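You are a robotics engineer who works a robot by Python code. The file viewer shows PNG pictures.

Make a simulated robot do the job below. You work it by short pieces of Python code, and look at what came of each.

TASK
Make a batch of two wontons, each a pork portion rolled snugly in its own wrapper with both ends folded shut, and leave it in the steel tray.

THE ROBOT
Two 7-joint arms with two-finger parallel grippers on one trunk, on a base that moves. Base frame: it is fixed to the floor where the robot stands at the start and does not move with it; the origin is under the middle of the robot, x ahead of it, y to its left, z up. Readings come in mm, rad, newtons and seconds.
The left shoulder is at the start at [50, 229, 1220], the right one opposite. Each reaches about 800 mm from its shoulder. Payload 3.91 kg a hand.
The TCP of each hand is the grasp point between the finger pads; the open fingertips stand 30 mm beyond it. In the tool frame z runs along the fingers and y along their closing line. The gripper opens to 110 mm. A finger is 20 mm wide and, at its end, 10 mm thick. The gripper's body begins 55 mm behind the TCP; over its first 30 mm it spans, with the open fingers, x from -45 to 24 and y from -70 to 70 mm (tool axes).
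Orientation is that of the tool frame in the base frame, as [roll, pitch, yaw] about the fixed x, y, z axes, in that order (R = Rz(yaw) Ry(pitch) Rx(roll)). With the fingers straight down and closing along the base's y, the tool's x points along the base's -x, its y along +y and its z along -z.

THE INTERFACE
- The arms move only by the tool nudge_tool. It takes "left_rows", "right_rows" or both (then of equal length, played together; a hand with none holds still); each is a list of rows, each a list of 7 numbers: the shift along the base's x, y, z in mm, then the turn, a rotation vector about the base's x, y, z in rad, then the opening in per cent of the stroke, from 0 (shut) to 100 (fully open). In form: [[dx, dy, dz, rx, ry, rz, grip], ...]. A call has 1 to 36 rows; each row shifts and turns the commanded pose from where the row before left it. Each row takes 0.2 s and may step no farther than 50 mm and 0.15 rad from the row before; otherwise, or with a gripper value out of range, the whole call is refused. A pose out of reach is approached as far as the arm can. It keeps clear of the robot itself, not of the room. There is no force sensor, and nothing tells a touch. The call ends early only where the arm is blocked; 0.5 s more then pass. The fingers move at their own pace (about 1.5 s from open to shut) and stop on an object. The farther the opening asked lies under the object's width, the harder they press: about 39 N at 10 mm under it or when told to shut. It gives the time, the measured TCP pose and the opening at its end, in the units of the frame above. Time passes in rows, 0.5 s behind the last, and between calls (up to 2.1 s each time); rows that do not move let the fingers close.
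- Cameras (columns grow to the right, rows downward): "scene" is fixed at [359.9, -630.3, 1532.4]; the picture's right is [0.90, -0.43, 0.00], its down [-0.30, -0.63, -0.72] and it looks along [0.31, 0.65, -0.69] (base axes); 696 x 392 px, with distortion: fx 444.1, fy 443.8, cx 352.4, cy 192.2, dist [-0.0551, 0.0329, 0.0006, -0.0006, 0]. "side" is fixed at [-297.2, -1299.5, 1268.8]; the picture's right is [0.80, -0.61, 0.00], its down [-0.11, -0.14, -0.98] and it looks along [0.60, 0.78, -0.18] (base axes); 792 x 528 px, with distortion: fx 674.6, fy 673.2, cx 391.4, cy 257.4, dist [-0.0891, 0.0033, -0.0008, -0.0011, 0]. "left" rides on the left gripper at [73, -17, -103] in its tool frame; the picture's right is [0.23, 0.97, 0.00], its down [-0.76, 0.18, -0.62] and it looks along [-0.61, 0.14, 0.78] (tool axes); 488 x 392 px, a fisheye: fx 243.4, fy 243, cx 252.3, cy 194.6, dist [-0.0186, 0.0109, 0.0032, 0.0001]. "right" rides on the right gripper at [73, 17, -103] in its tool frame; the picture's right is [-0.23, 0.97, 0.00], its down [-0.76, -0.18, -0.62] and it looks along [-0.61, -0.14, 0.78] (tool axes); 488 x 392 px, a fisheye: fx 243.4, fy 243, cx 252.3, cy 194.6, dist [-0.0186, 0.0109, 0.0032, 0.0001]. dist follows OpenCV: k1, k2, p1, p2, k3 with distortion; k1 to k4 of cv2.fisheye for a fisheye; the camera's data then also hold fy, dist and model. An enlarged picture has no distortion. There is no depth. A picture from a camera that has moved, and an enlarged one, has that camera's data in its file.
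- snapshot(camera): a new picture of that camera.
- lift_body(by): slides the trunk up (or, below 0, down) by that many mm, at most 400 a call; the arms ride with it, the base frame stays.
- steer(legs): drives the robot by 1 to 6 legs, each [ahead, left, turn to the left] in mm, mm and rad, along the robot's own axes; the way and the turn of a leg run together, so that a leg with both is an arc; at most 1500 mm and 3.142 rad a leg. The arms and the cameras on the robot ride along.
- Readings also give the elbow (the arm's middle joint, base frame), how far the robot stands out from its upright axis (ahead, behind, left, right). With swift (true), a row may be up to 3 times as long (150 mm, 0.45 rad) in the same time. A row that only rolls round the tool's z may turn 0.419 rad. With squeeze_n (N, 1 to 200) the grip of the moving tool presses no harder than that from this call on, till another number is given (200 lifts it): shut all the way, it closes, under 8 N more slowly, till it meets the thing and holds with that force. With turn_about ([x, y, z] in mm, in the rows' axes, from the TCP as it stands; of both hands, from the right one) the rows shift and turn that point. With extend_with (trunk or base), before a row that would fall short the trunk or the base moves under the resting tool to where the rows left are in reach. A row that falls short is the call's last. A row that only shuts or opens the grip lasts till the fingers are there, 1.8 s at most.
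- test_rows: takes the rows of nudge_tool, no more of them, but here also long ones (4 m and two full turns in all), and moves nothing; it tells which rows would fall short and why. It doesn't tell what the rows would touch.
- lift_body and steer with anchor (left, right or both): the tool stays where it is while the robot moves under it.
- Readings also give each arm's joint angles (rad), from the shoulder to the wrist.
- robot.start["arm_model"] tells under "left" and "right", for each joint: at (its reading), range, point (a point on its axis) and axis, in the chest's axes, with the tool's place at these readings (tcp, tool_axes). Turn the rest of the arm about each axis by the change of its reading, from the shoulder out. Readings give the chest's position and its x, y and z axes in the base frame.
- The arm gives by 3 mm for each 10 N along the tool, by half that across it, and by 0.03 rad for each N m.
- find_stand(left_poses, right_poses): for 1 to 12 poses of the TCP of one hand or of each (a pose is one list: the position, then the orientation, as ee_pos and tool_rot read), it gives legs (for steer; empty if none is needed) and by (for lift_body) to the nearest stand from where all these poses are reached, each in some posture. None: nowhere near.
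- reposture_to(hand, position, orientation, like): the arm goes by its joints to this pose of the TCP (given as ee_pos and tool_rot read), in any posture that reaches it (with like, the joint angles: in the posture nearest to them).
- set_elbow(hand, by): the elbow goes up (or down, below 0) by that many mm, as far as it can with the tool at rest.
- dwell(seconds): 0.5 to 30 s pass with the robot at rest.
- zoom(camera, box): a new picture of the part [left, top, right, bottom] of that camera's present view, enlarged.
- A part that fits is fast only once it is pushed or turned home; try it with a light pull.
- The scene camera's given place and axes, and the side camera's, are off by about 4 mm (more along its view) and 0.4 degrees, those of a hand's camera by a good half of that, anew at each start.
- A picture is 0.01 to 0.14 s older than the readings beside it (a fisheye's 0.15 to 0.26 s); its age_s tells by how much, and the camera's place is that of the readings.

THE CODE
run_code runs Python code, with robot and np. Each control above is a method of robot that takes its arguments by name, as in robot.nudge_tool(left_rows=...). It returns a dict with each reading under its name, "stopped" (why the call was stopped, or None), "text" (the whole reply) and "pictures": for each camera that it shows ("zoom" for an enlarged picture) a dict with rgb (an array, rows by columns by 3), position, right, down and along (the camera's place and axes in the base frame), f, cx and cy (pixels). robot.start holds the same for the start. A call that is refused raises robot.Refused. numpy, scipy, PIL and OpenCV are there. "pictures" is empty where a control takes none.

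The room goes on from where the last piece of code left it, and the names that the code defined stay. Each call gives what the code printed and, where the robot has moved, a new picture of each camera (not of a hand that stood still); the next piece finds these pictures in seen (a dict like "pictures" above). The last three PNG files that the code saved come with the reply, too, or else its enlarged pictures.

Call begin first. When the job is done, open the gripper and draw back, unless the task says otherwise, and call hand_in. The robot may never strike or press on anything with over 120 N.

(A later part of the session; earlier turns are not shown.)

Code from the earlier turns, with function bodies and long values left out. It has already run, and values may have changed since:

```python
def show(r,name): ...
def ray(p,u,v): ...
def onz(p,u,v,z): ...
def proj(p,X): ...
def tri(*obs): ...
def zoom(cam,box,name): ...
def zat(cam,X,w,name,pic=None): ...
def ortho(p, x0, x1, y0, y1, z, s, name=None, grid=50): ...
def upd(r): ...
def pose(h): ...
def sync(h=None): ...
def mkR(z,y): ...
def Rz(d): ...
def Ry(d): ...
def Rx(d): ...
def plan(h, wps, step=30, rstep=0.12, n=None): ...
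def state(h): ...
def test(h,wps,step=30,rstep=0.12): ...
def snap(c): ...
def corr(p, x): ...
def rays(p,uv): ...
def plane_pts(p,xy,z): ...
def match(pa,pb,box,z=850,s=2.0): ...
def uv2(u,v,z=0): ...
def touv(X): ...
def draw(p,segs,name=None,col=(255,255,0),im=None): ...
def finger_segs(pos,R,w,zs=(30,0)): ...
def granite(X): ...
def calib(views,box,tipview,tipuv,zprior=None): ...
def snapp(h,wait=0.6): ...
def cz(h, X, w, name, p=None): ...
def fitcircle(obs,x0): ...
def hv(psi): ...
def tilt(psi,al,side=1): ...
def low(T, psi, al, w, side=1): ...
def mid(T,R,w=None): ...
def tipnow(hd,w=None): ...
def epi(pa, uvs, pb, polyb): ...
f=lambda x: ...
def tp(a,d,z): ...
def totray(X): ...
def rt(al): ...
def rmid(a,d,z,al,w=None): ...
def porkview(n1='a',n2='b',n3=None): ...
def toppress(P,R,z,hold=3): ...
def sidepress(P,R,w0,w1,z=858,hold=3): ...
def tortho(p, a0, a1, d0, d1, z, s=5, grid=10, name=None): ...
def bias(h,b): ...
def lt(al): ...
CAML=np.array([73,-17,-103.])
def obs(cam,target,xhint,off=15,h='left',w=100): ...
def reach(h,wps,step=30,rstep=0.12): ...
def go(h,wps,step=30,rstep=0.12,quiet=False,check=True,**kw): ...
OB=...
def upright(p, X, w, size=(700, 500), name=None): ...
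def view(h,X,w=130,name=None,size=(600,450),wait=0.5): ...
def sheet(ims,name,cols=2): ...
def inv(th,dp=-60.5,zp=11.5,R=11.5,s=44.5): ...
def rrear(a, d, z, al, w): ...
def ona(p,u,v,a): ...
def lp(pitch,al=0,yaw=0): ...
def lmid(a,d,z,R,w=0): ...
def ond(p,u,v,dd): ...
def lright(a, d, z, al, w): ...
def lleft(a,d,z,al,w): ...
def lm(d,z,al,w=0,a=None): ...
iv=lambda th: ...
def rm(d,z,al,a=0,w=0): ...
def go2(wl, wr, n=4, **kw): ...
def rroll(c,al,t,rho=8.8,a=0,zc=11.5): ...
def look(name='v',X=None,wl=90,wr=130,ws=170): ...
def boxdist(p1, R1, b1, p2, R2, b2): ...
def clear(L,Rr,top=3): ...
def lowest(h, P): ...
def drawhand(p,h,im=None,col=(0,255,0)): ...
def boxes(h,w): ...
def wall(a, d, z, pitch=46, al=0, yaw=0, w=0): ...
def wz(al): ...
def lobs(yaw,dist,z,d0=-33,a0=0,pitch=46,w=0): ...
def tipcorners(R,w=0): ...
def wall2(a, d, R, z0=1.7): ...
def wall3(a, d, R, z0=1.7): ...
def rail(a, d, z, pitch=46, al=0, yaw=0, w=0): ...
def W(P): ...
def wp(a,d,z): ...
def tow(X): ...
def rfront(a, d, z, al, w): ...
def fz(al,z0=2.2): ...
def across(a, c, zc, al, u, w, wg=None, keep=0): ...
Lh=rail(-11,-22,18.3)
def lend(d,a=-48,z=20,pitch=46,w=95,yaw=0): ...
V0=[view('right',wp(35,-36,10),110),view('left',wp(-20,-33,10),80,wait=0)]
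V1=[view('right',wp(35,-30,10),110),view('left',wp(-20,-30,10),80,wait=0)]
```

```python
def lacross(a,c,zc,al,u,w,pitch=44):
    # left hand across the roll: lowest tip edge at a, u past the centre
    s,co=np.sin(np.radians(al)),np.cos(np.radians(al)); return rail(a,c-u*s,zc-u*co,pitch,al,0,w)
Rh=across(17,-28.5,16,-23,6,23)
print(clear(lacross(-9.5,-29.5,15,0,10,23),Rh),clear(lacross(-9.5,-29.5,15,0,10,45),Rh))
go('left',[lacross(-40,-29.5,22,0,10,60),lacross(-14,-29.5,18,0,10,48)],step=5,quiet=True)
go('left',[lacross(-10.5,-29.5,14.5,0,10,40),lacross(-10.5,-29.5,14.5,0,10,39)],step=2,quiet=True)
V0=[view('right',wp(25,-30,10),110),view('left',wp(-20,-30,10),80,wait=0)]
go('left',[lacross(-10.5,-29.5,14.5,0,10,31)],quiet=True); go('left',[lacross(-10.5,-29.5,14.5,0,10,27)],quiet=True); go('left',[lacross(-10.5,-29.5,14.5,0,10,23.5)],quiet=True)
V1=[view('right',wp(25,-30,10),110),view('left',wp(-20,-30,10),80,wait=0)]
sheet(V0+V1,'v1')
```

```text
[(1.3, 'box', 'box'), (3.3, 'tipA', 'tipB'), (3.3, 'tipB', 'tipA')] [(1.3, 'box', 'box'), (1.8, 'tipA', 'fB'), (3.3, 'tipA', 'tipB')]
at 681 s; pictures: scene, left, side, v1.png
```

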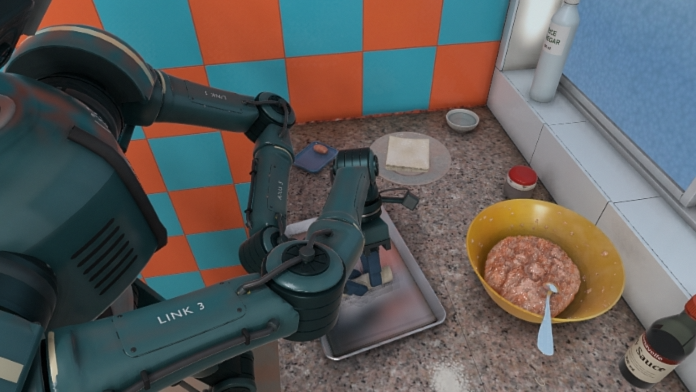

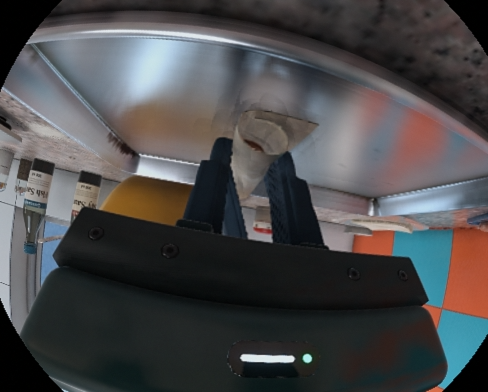

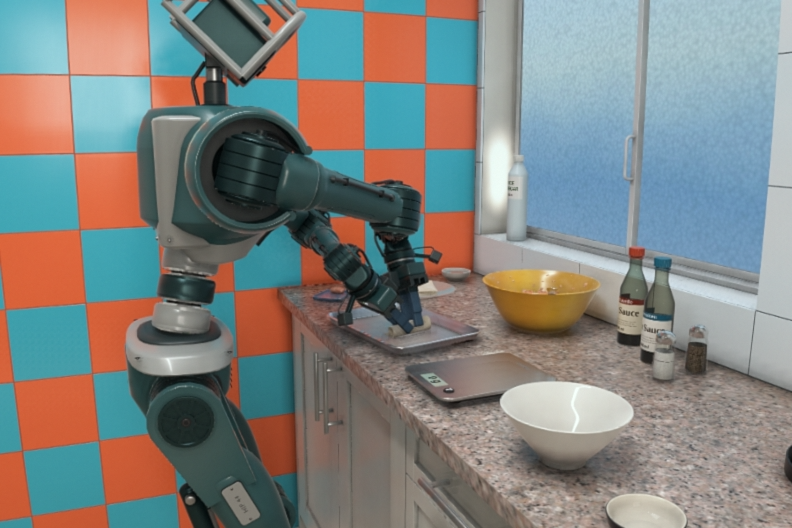

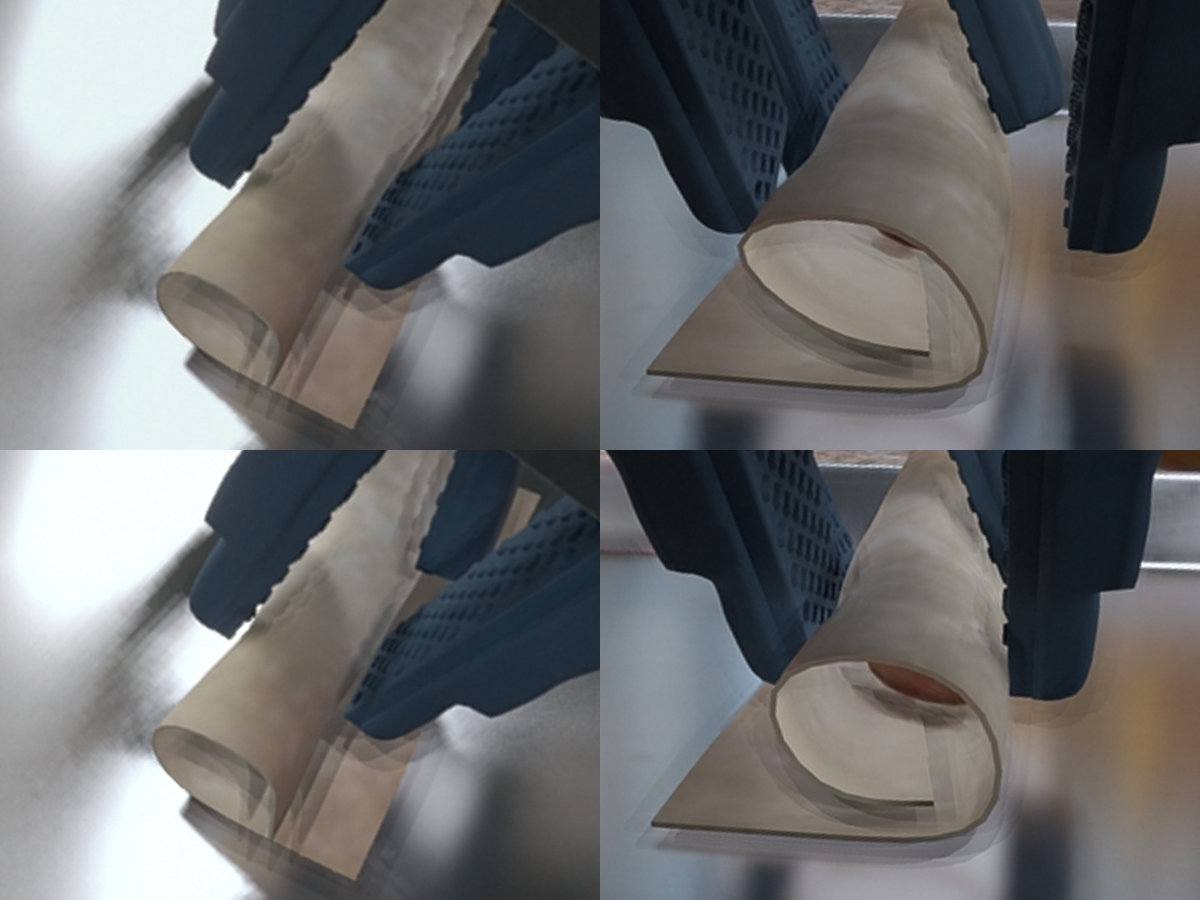

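```python
go('right',[across(17,-28.5,16,-23,6,32,23,1)],step=0.8,quiet=True)
go('right',[across(19,-26,19,-20,6,40,23,0.6),across(30,-30,40,-12,6,44)],step=3,quiet=True)
go('left',[lacross(-10.5,-29.5,12.7,0,10,23.5)],step=1,quiet=True)
go('right',[rmid(62,-30,45,-5,70)],step=10,quiet=True)
zr=cz('right',tp(20,-32,10),150,'zr'); a=tortho(zr,-30,65,-70,10,1,s=7); b=tortho(zr,-30,65,-70,10,12,s=7); sheet([a,b],'o1'); print(totray(zr['position']))
V=look('v0',tp(5,-30,8),wl=100)
```

```text
[132.292 -38.299 178.688]
at 688 s; pictures: scene, right, side, zr.png, o1.png, v0.png
```

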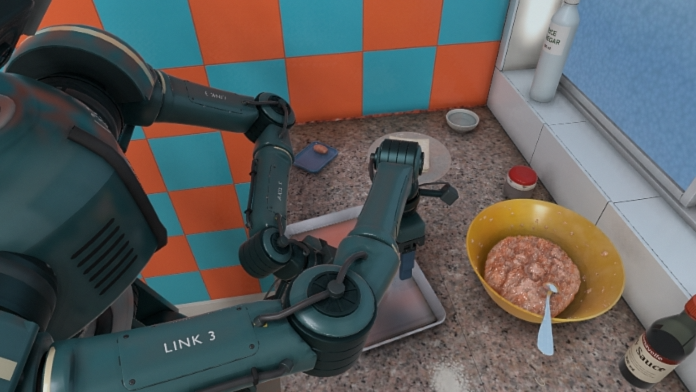

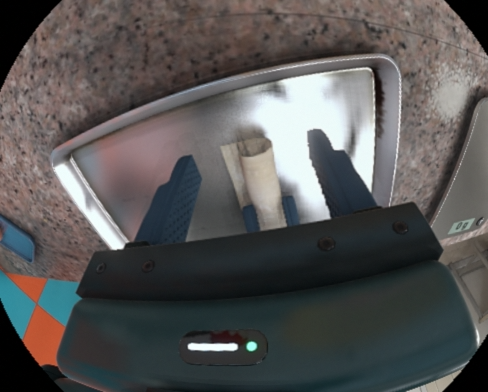

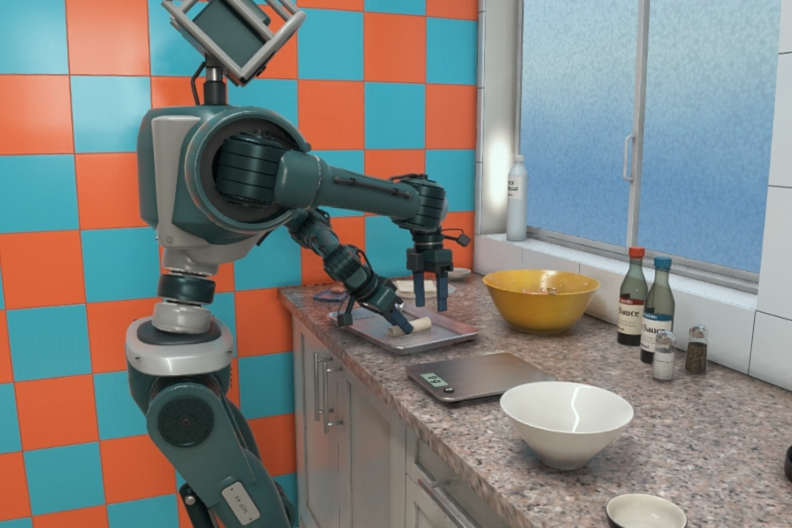

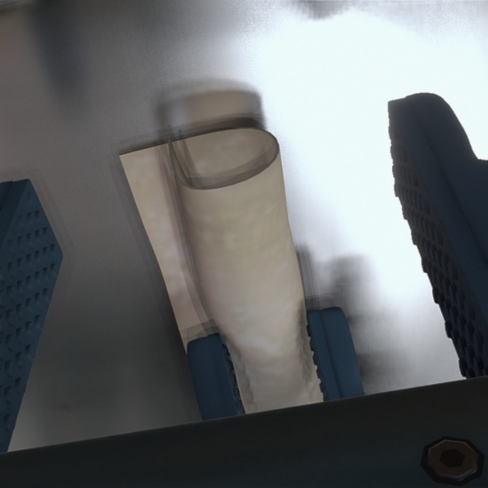

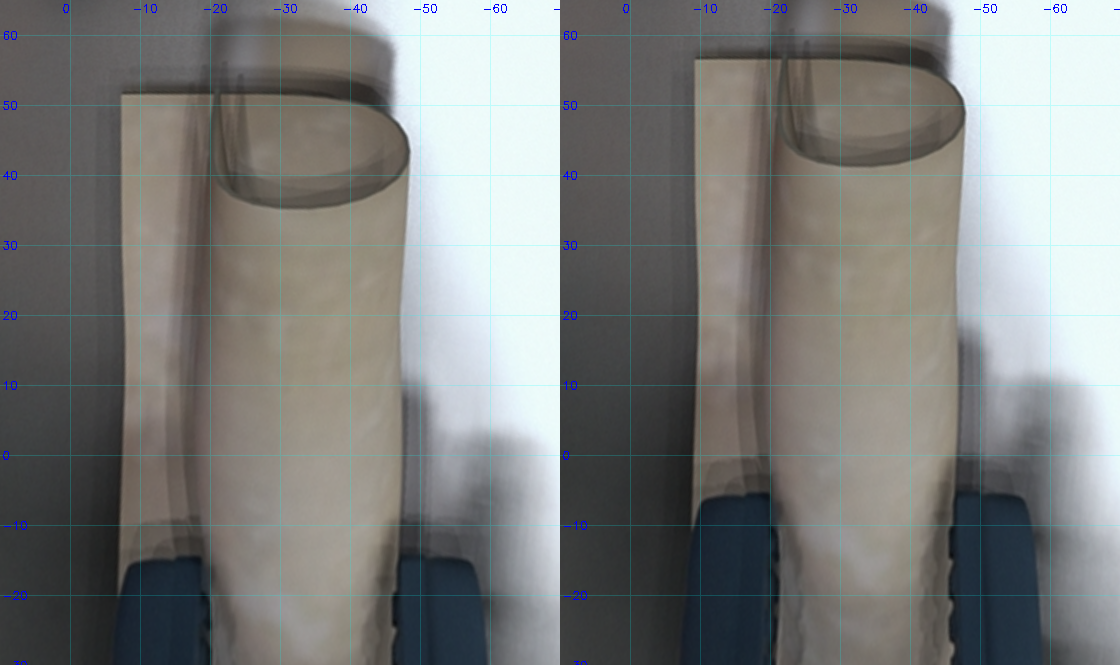

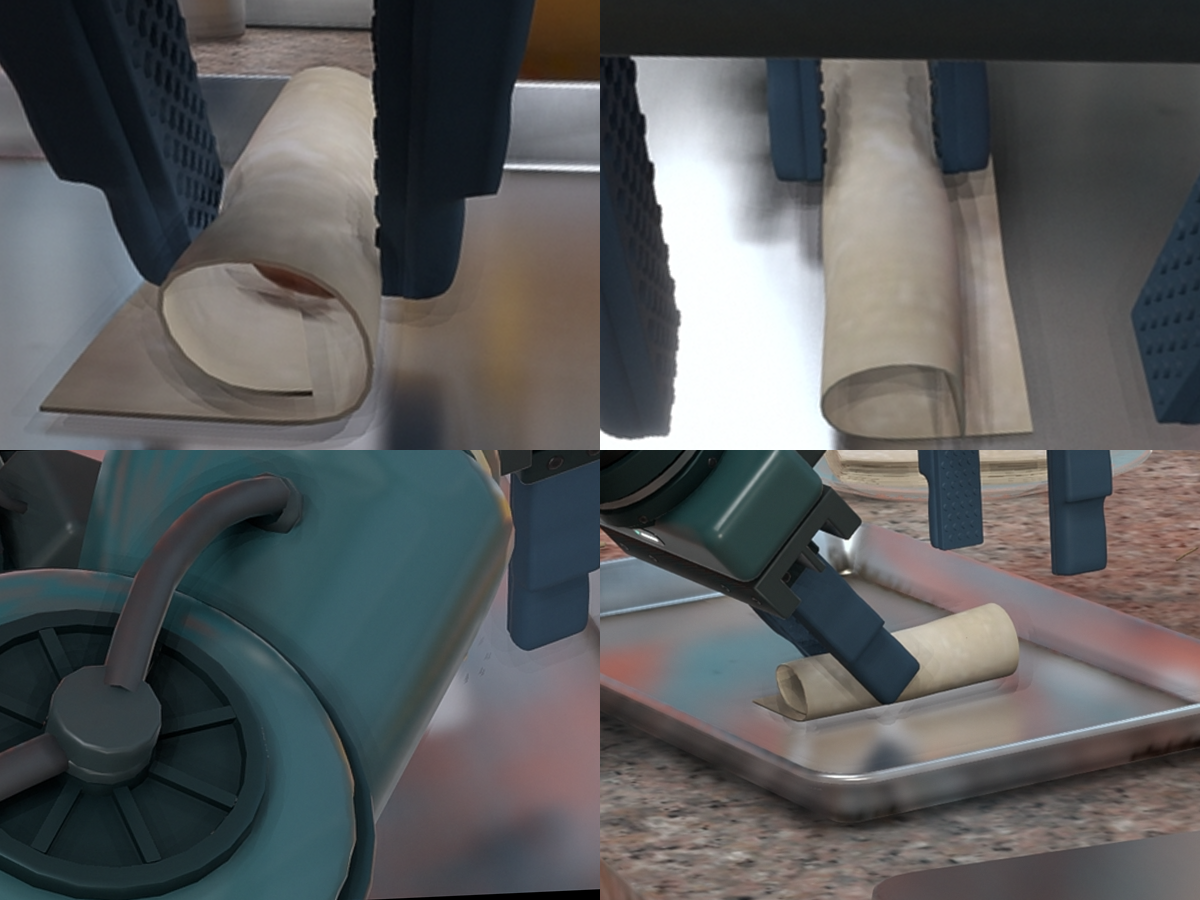

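```python
go('right',[rfront(39,-12,32,-5,44)],step=10,quiet=True)
go('right',[rfront(39,-12,fz(-5),-5,44)],step=5,quiet=True)
go('right',[rfront(39,-17,fz(-5),-5,35),rfront(39,-22,fz(-8),-8,28)],step=0.6,rstep=0.02,quiet=True)
go('left',[lacross(-10.5,-29.5,13.5,0,10,33)],step=0.3,quiet=True)
V0=[view('right',wp(35,-30,10),100),view('left',wp(-20,-30,10),80,wait=0)]
go('right',[rfront(39,-27,fz(-15),-15,22),rfront(39,-31,fz(-24),-24,17)],step=0.6,rstep=0.025,quiet=True)
V1=[view('right',wp(35,-30,10),100),view('left',wp(-20,-30,10),80,wait=0)]
sheet(V0+V1,'v1')
```

```text
at 697 s; pictures: scene, right, left, side, v1.png
```

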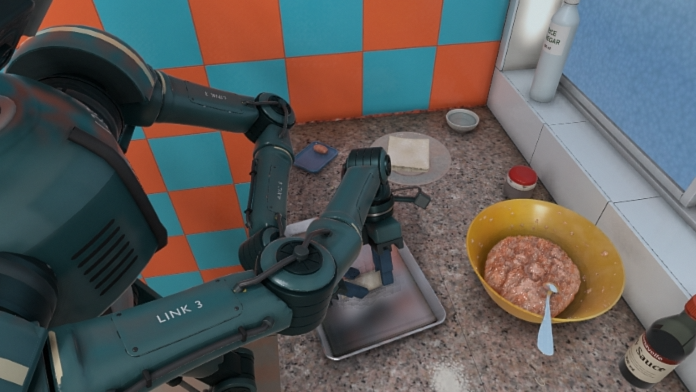

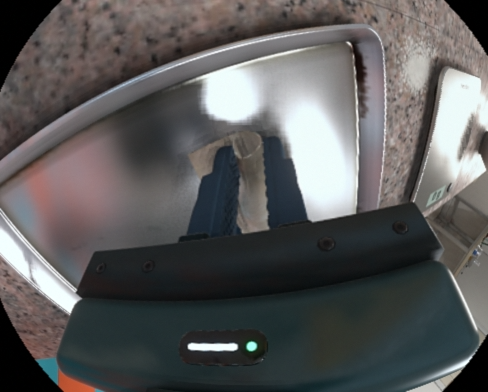

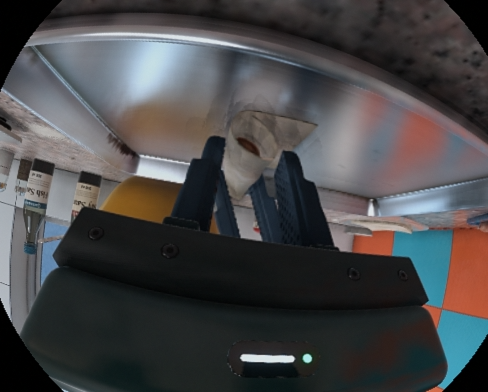

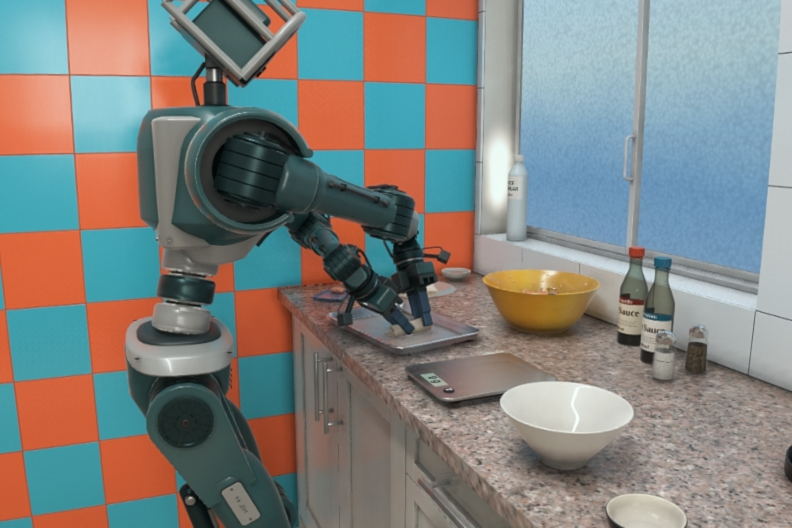

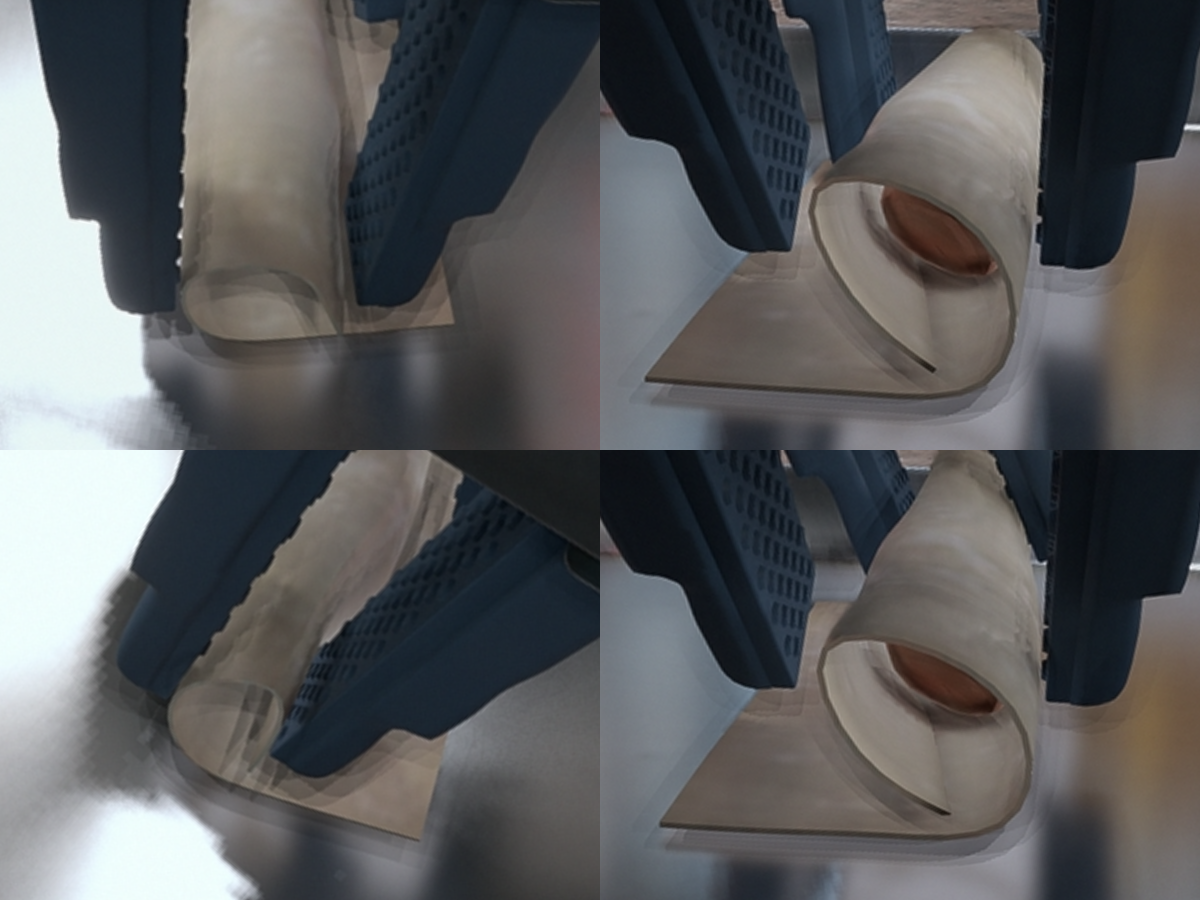

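```python
Rh=rfront(39,-31,fz(-24),-24,17)
for P in [lacross(4,-33,12.5,-8,7.5,38),lacross(4,-33,12.5,-8,7.5,23),lacross(4,-26,16,24,7.5,23)]: print(clear(P,Rh,2),[(n,x) for n,x in lowest('left',P) if n in('tipA','tipB','body','cam')])
go('left',[lacross(-10.5,-32,14,0,10,42)],step=0.8,quiet=True)
go('left',[lacross(4,-32,12.5,-8,7.5,39)],step=2,rstep=0.03,quiet=True)
V0=[view('right',wp(25,-30,10),100),view('left',wp(-15,-30,10),80,wait=0)]
for w in (31,27,23): go('left',[lacross(4,-32,12.5,-8,7.5,w)],quiet=True)
V1=[view('right',wp(25,-30,10),100),view('left',wp(-15,-30,10),80,wait=0)]
sheet(V0+V1,'v1')
```

```text
[(10.3, 'tipA', 'fB'), (11.8, 'tipA', 'tipB')] [('tipA', [4.0, -13.1, 7.7]), ('tipB', [4.0, -60.7, 1.0]), ('body', [-66.2, -91.5, 47.6]), ('cam', [-144.3, -69.5, 34.9])]
[(10.3, 'tipA', 'fB'), (11.8, 'tipA', 'tipB')] [('tipA', [4.0, -20.6, 6.7]), ('tipB', [4.0, -53.2, 2.1]), ('body', [-66.2, -91.5, 47.6]), ('cam', [-144.3, -69.5, 34.9])]
[(8.8, 'box', 'box'), (10.3, 'tipA', 'fB')] [('tipA', [4.0, -9.4, 0.4]), ('tipB', [4.0, -39.6, 13.8]), ('body', [-66.2, 39.9, 33.6]), ('cam', [-144.3, -15.8, 41.3])]
at 703 s; pictures: scene, left, side, v1.png
```

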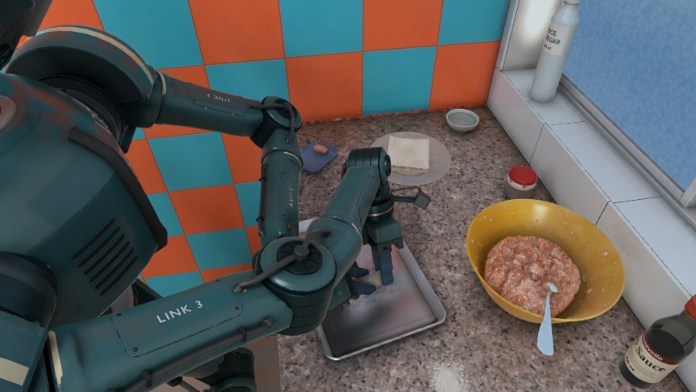

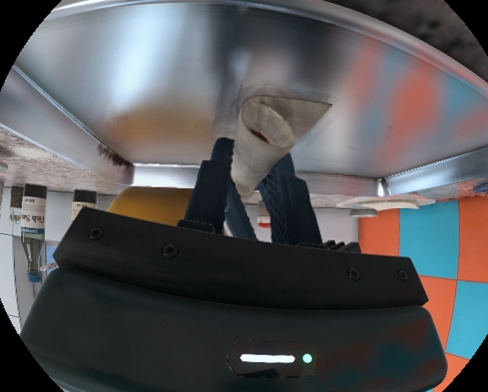

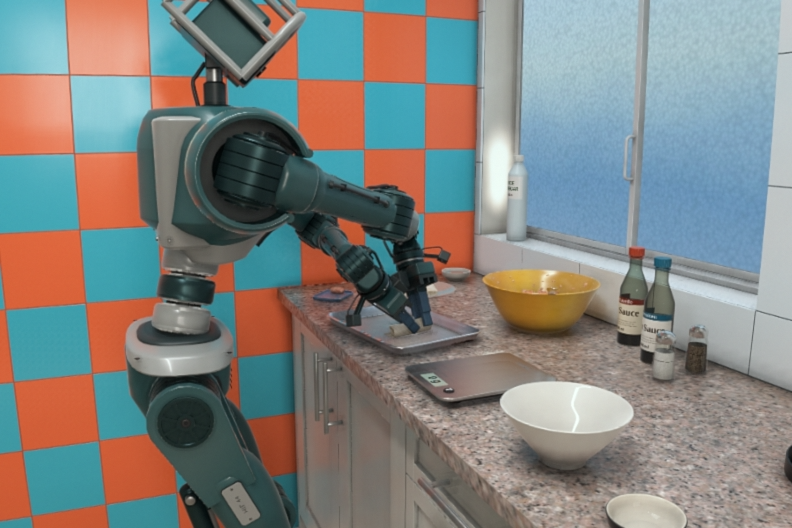

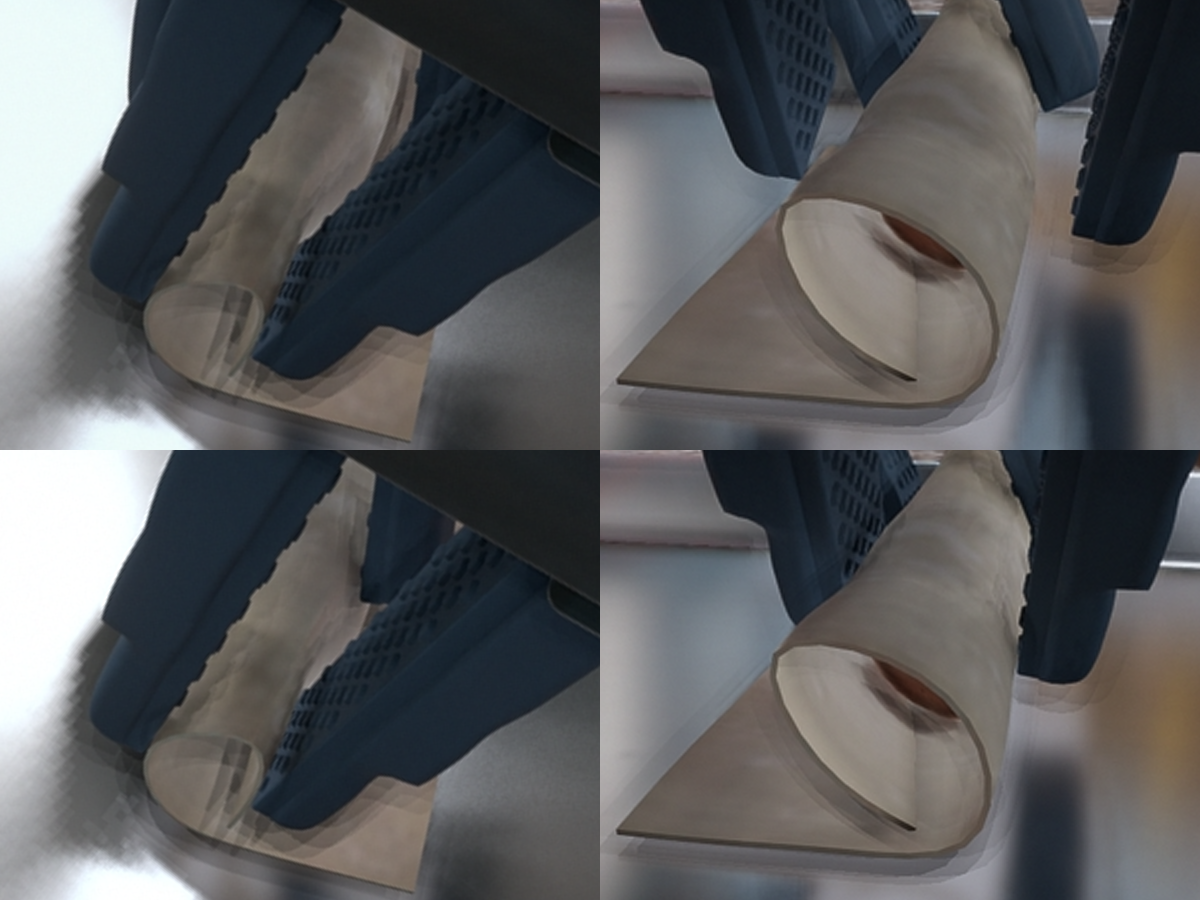

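```python
go2([lacross(4,-28.5,12.8,8,7.5,23)],[rfront(39,-27.5,fz(-24),-24,17)],n=8)
go('right',[rfront(39,-27,fz(-24),-24,32)],step=0.1,quiet=True)
go2([lacross(4,-26.7,14.8,16,7.5,23),lacross(4,-25,17.2,24,7.5,23)],[rfront(39,-22,fz(-24),-24,36),rfront(41,-14,fz(-24)+3,-24,42)],n=5)
go('right',[rfront(48,-4,34,-20,50),rmid(66,-26,45,-5,70)],step=6,quiet=True)
V=look('v0',tp(5,-26,8),wl=110)
zr=cz('right',tp(20,-28,10),150,'zr'); a=tortho(zr,-30,65,-65,15,1,s=7); b=tortho(zr,-30,65,-65,15,12,s=7); sheet([a,b],'o1'); print(totray(zr['position']))
```

```text
L [  7.242 -28.304  13.639] R [ 36.995 -36.525  11.066]
L [  7.665 -26.506  18.028] R [ 38.742 -35.758  16.654]
[135.577 -37.942 176.792]
at 725 s; pictures: scene, right, left, side, v0.png, zr.png, o1.png
```

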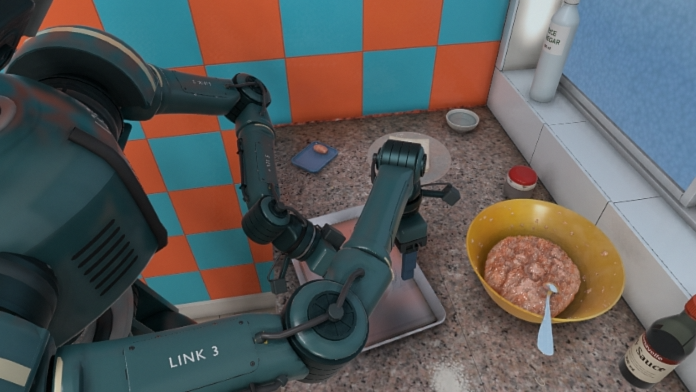

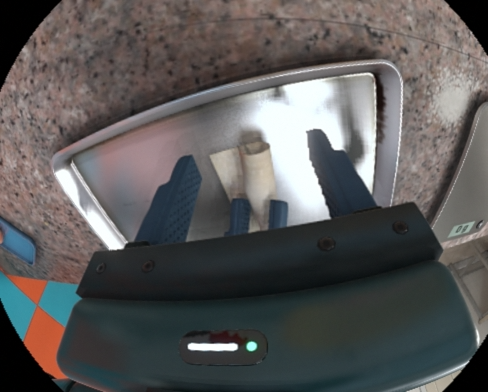

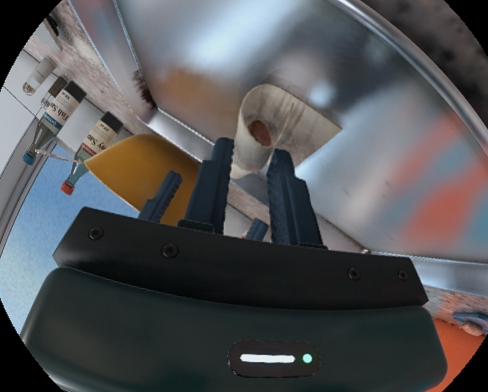

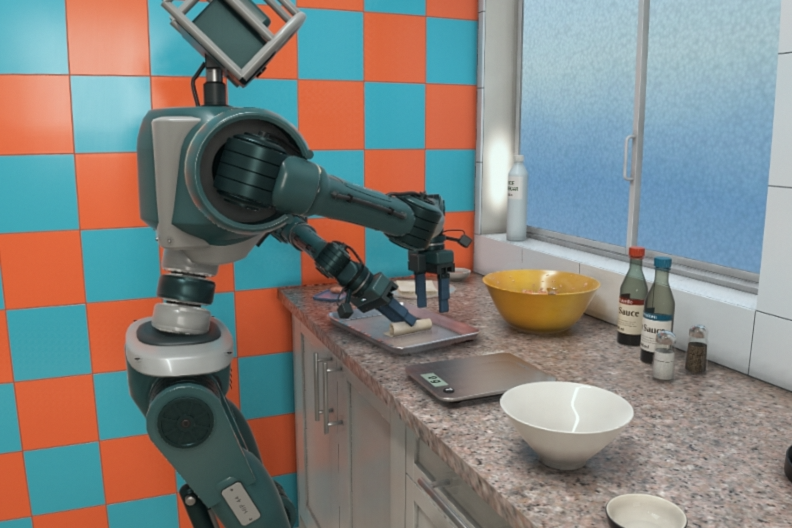

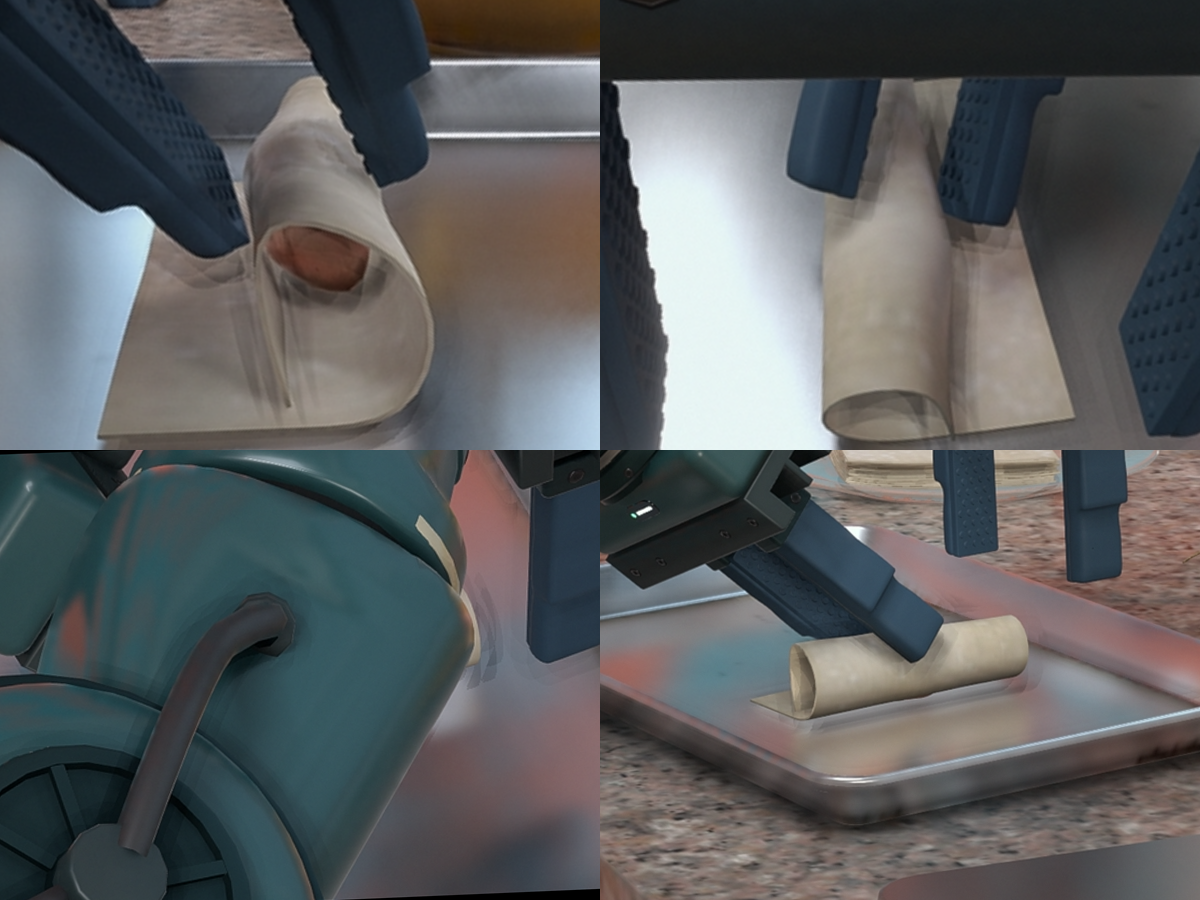

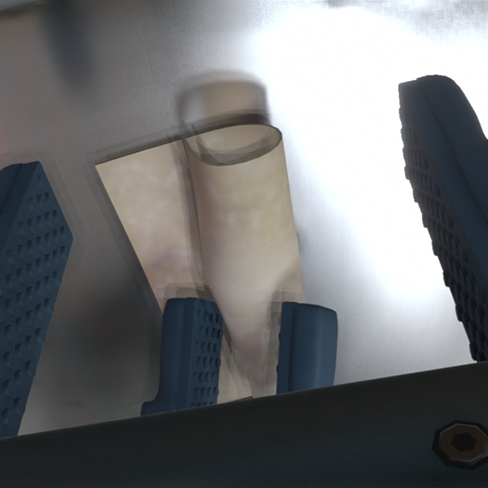

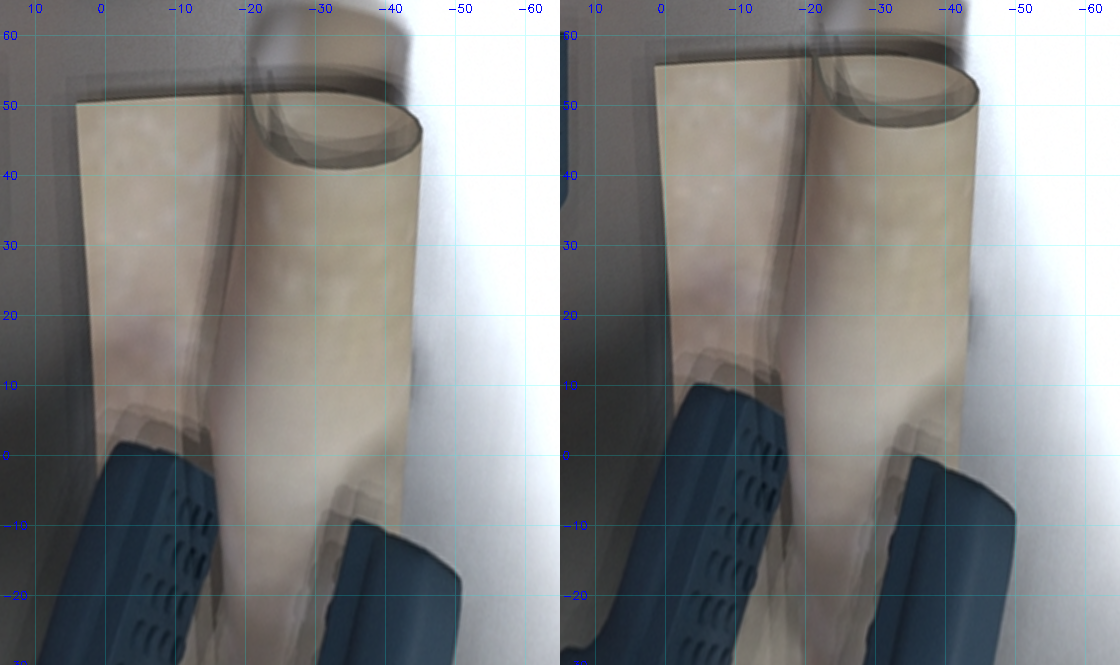

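```python
Lh=lacross(4,-25,17.2,24,7.5,23)
print(clear(Lh,rfront(39,-12,fz(-5),-5,38)),clear(Lh,rfront(39,-27,fz(-20),-20,17)))
go('right',[rfront(40,-11,34,-5,41)],step=10,quiet=True)
go('right',[rfront(39,-11,fz(-5),-5,41)],step=5,quiet=True)
go('right',[rfront(39,-16,fz(-5),-5,31),rfront(39,-21,fz(-8),-8,24),rfront(39,-26,fz(-20),-20,16)],step=0.6,rstep=0.025,quiet=True)
V0=[view('right',wp(35,-28,10),100),view('left',wp(-20,-28,10),80,wait=0)]
go('left',[lacross(4,-26,17.2,24,6,38)],step=0.3,quiet=True)
go('left',[lacross(4,-28,14,5,4,38),lacross(4,-28.5,13.5,-17,4,36)],step=2,rstep=0.05,quiet=True)
V1=[view('right',wp(25,-28,10),100),view('left',wp(-20,-28,10),80,wait=0)]
sheet(V0+V1,'v1')
```

```text
[(8.8, 'box', 'box'), (10.3, 'tipB', 'fA'), (11.3, 'tipA', 'fB')] [(8.8, 'box', 'box'), (10.3, 'tipA', 'fB'), (10.3, 'tipB', 'fA')]
at 737 s; pictures: scene, right, left, side, v1.png
```

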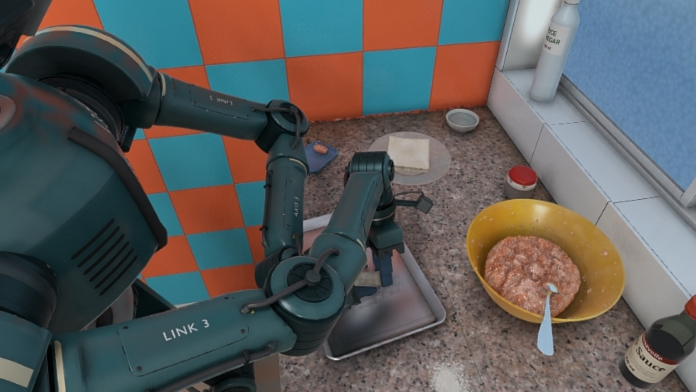

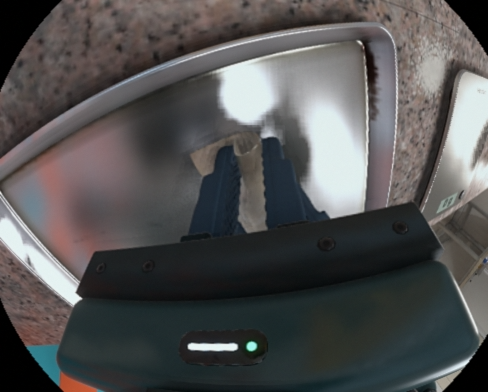

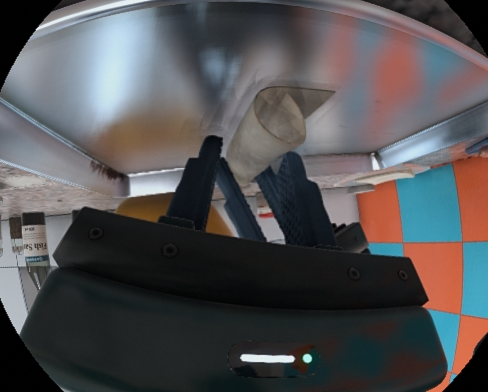

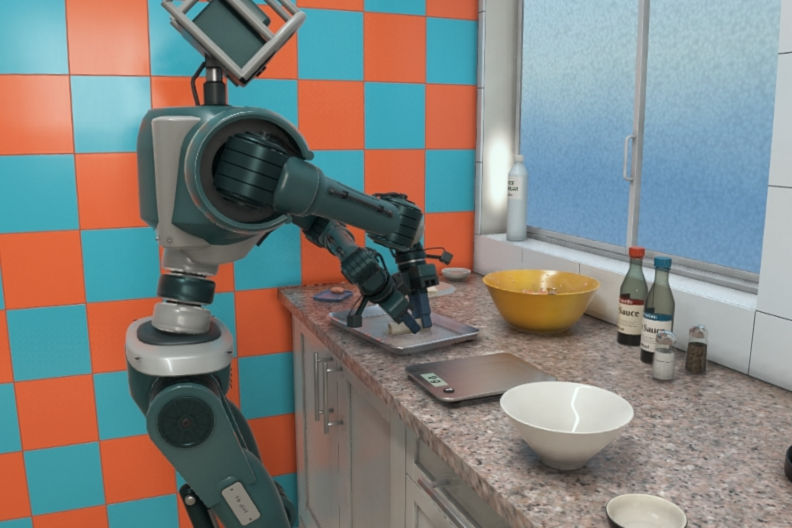

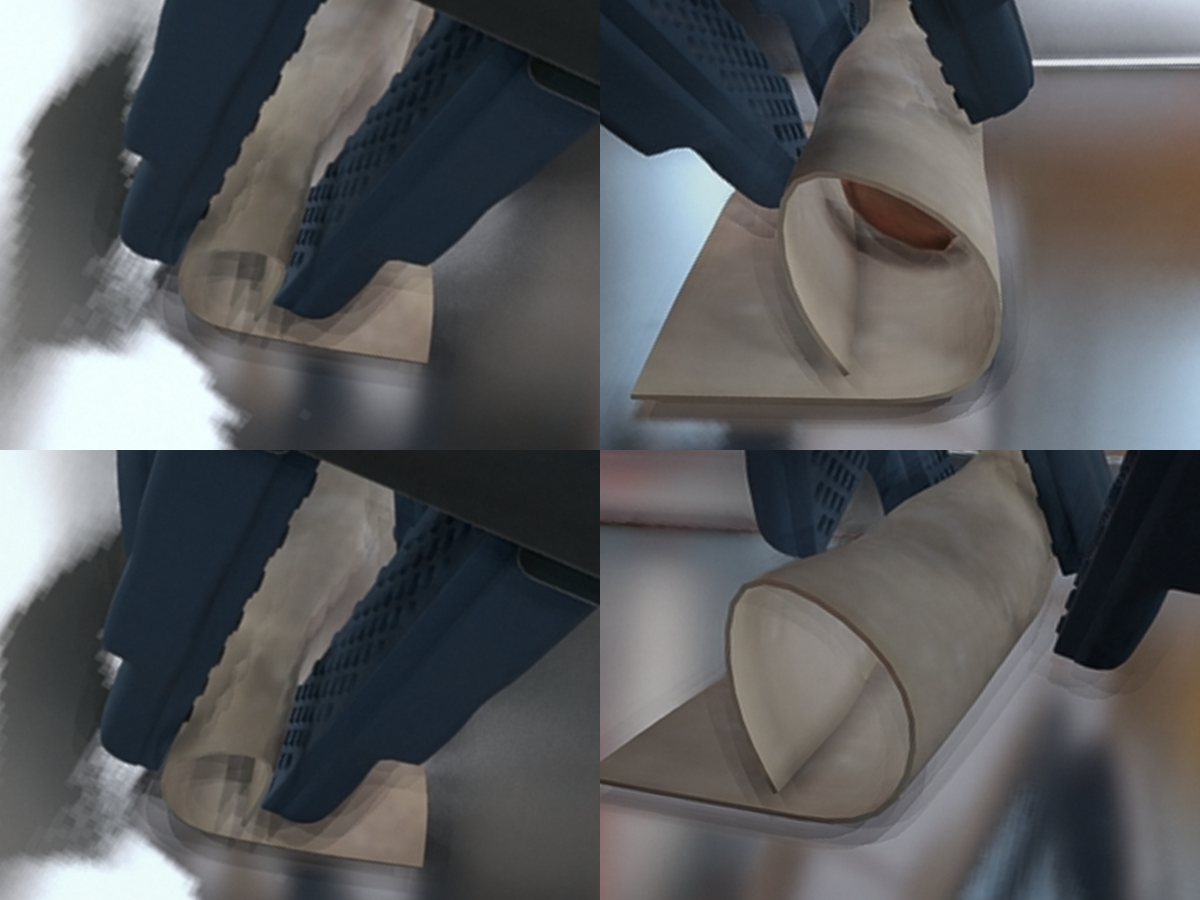

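```python
for w in (31,27,24,20.5): go('left',[lacross(4,-28,12.5,-17,4,w)],quiet=True)
V0=[view('right',wp(25,-28,10),100),view('left',wp(-20,-28,10),80,wait=0)]
go('right',[rfront(39,-24,fz(-20),-20,30)],step=0.3,quiet=True)
go('right',[rfront(40,-10,fz(-20)+3,-20,44),rfront(50,-2,34,-15,54),rmid(66,-22,45,-5,70)],step=6,quiet=True)
V1=[view('right',wp(25,-28,10),100),view('left',wp(-20,-28,10),80,wait=0)]
go('left',[lacross(4,-28+0.2*(al+17),12.2,al,4,20.5) for al in (-10,-3,4)],step=1,rstep=0.03,quiet=True)
V2=[view('right',wp(25,-24,10),100),view('left',wp(-20,-24,10),80,wait=0)]
sheet(V0+V1+V2,'v1')
```

```text
at 751 s; pictures: scene, right, left, side, v1.png
```

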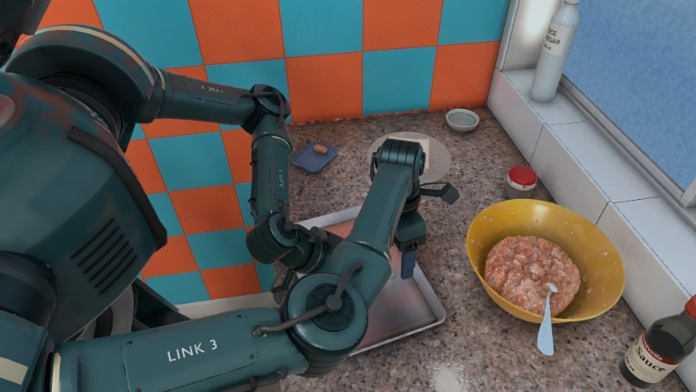

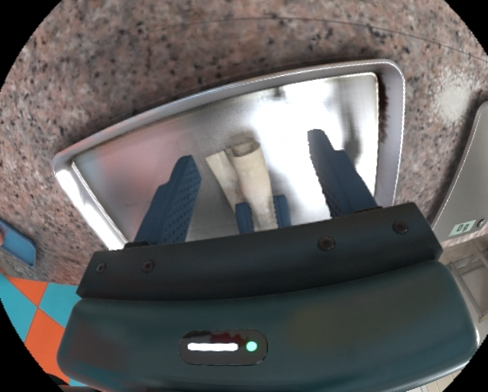

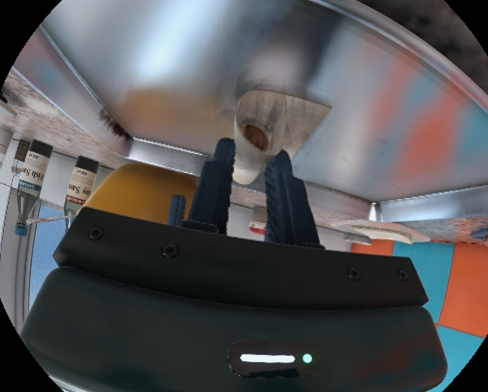

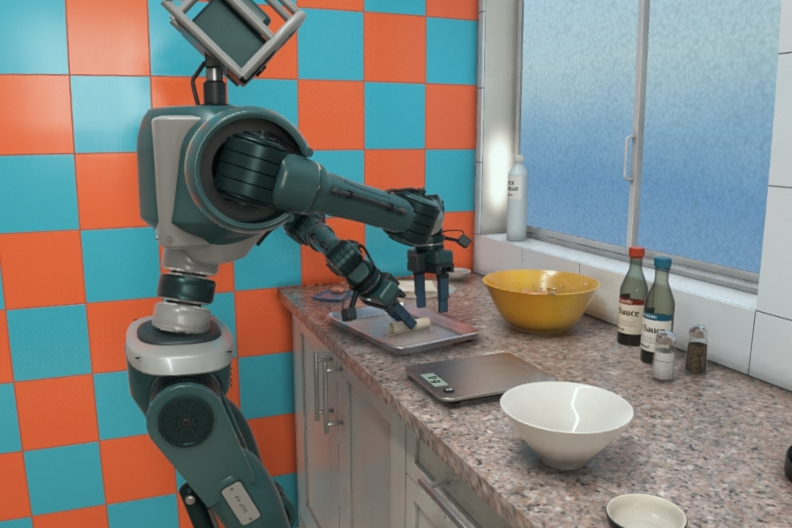

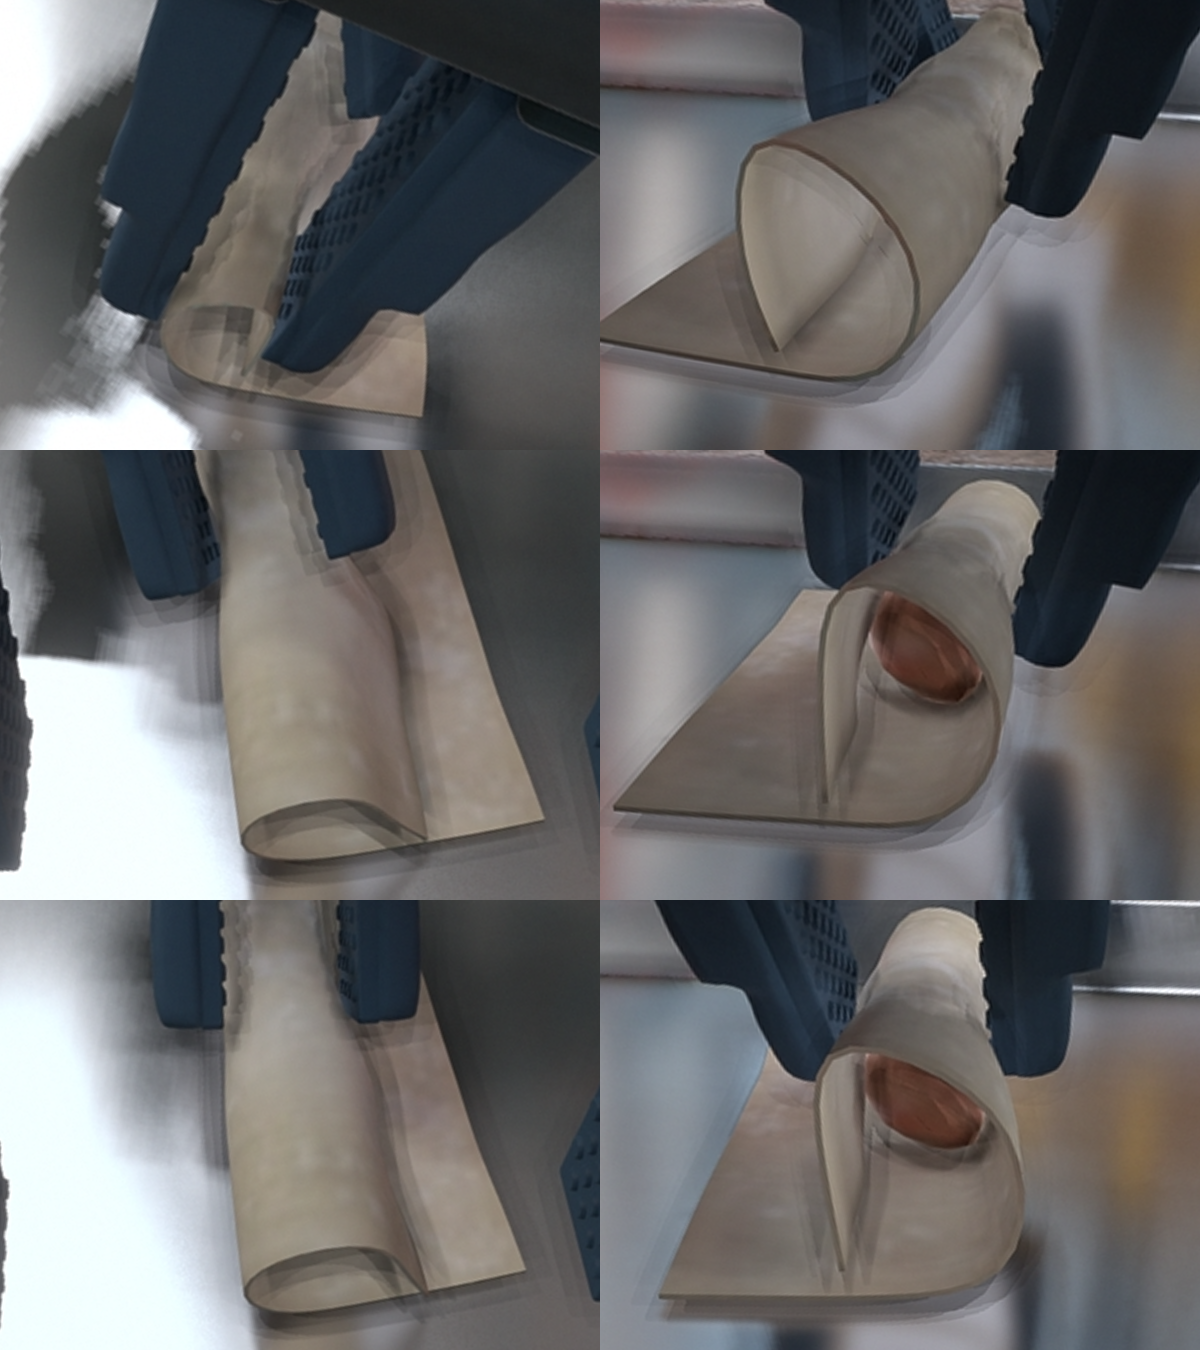

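```python
def plan_view(h='right',X=None,a0=-50,a1=65,d0=-60,d1=20,zs=(1,12),box=170,name='o1'):
    X=tp((a0+a1)/2,(d0+d1)/2,8) if X is None else X
    z=cz(h,X,box,'zr'); import os; os.remove('zr.png')
    sheet([tortho(z,a0,a1,d0,d1,zz,s=7) for zz in zs],name); print('cam',totray(z['position']).round(0)); return z
z=plan_view()
```

```text
cam [137. -35. 176.]
at 751 s; pictures: scene, side, o1.png
```

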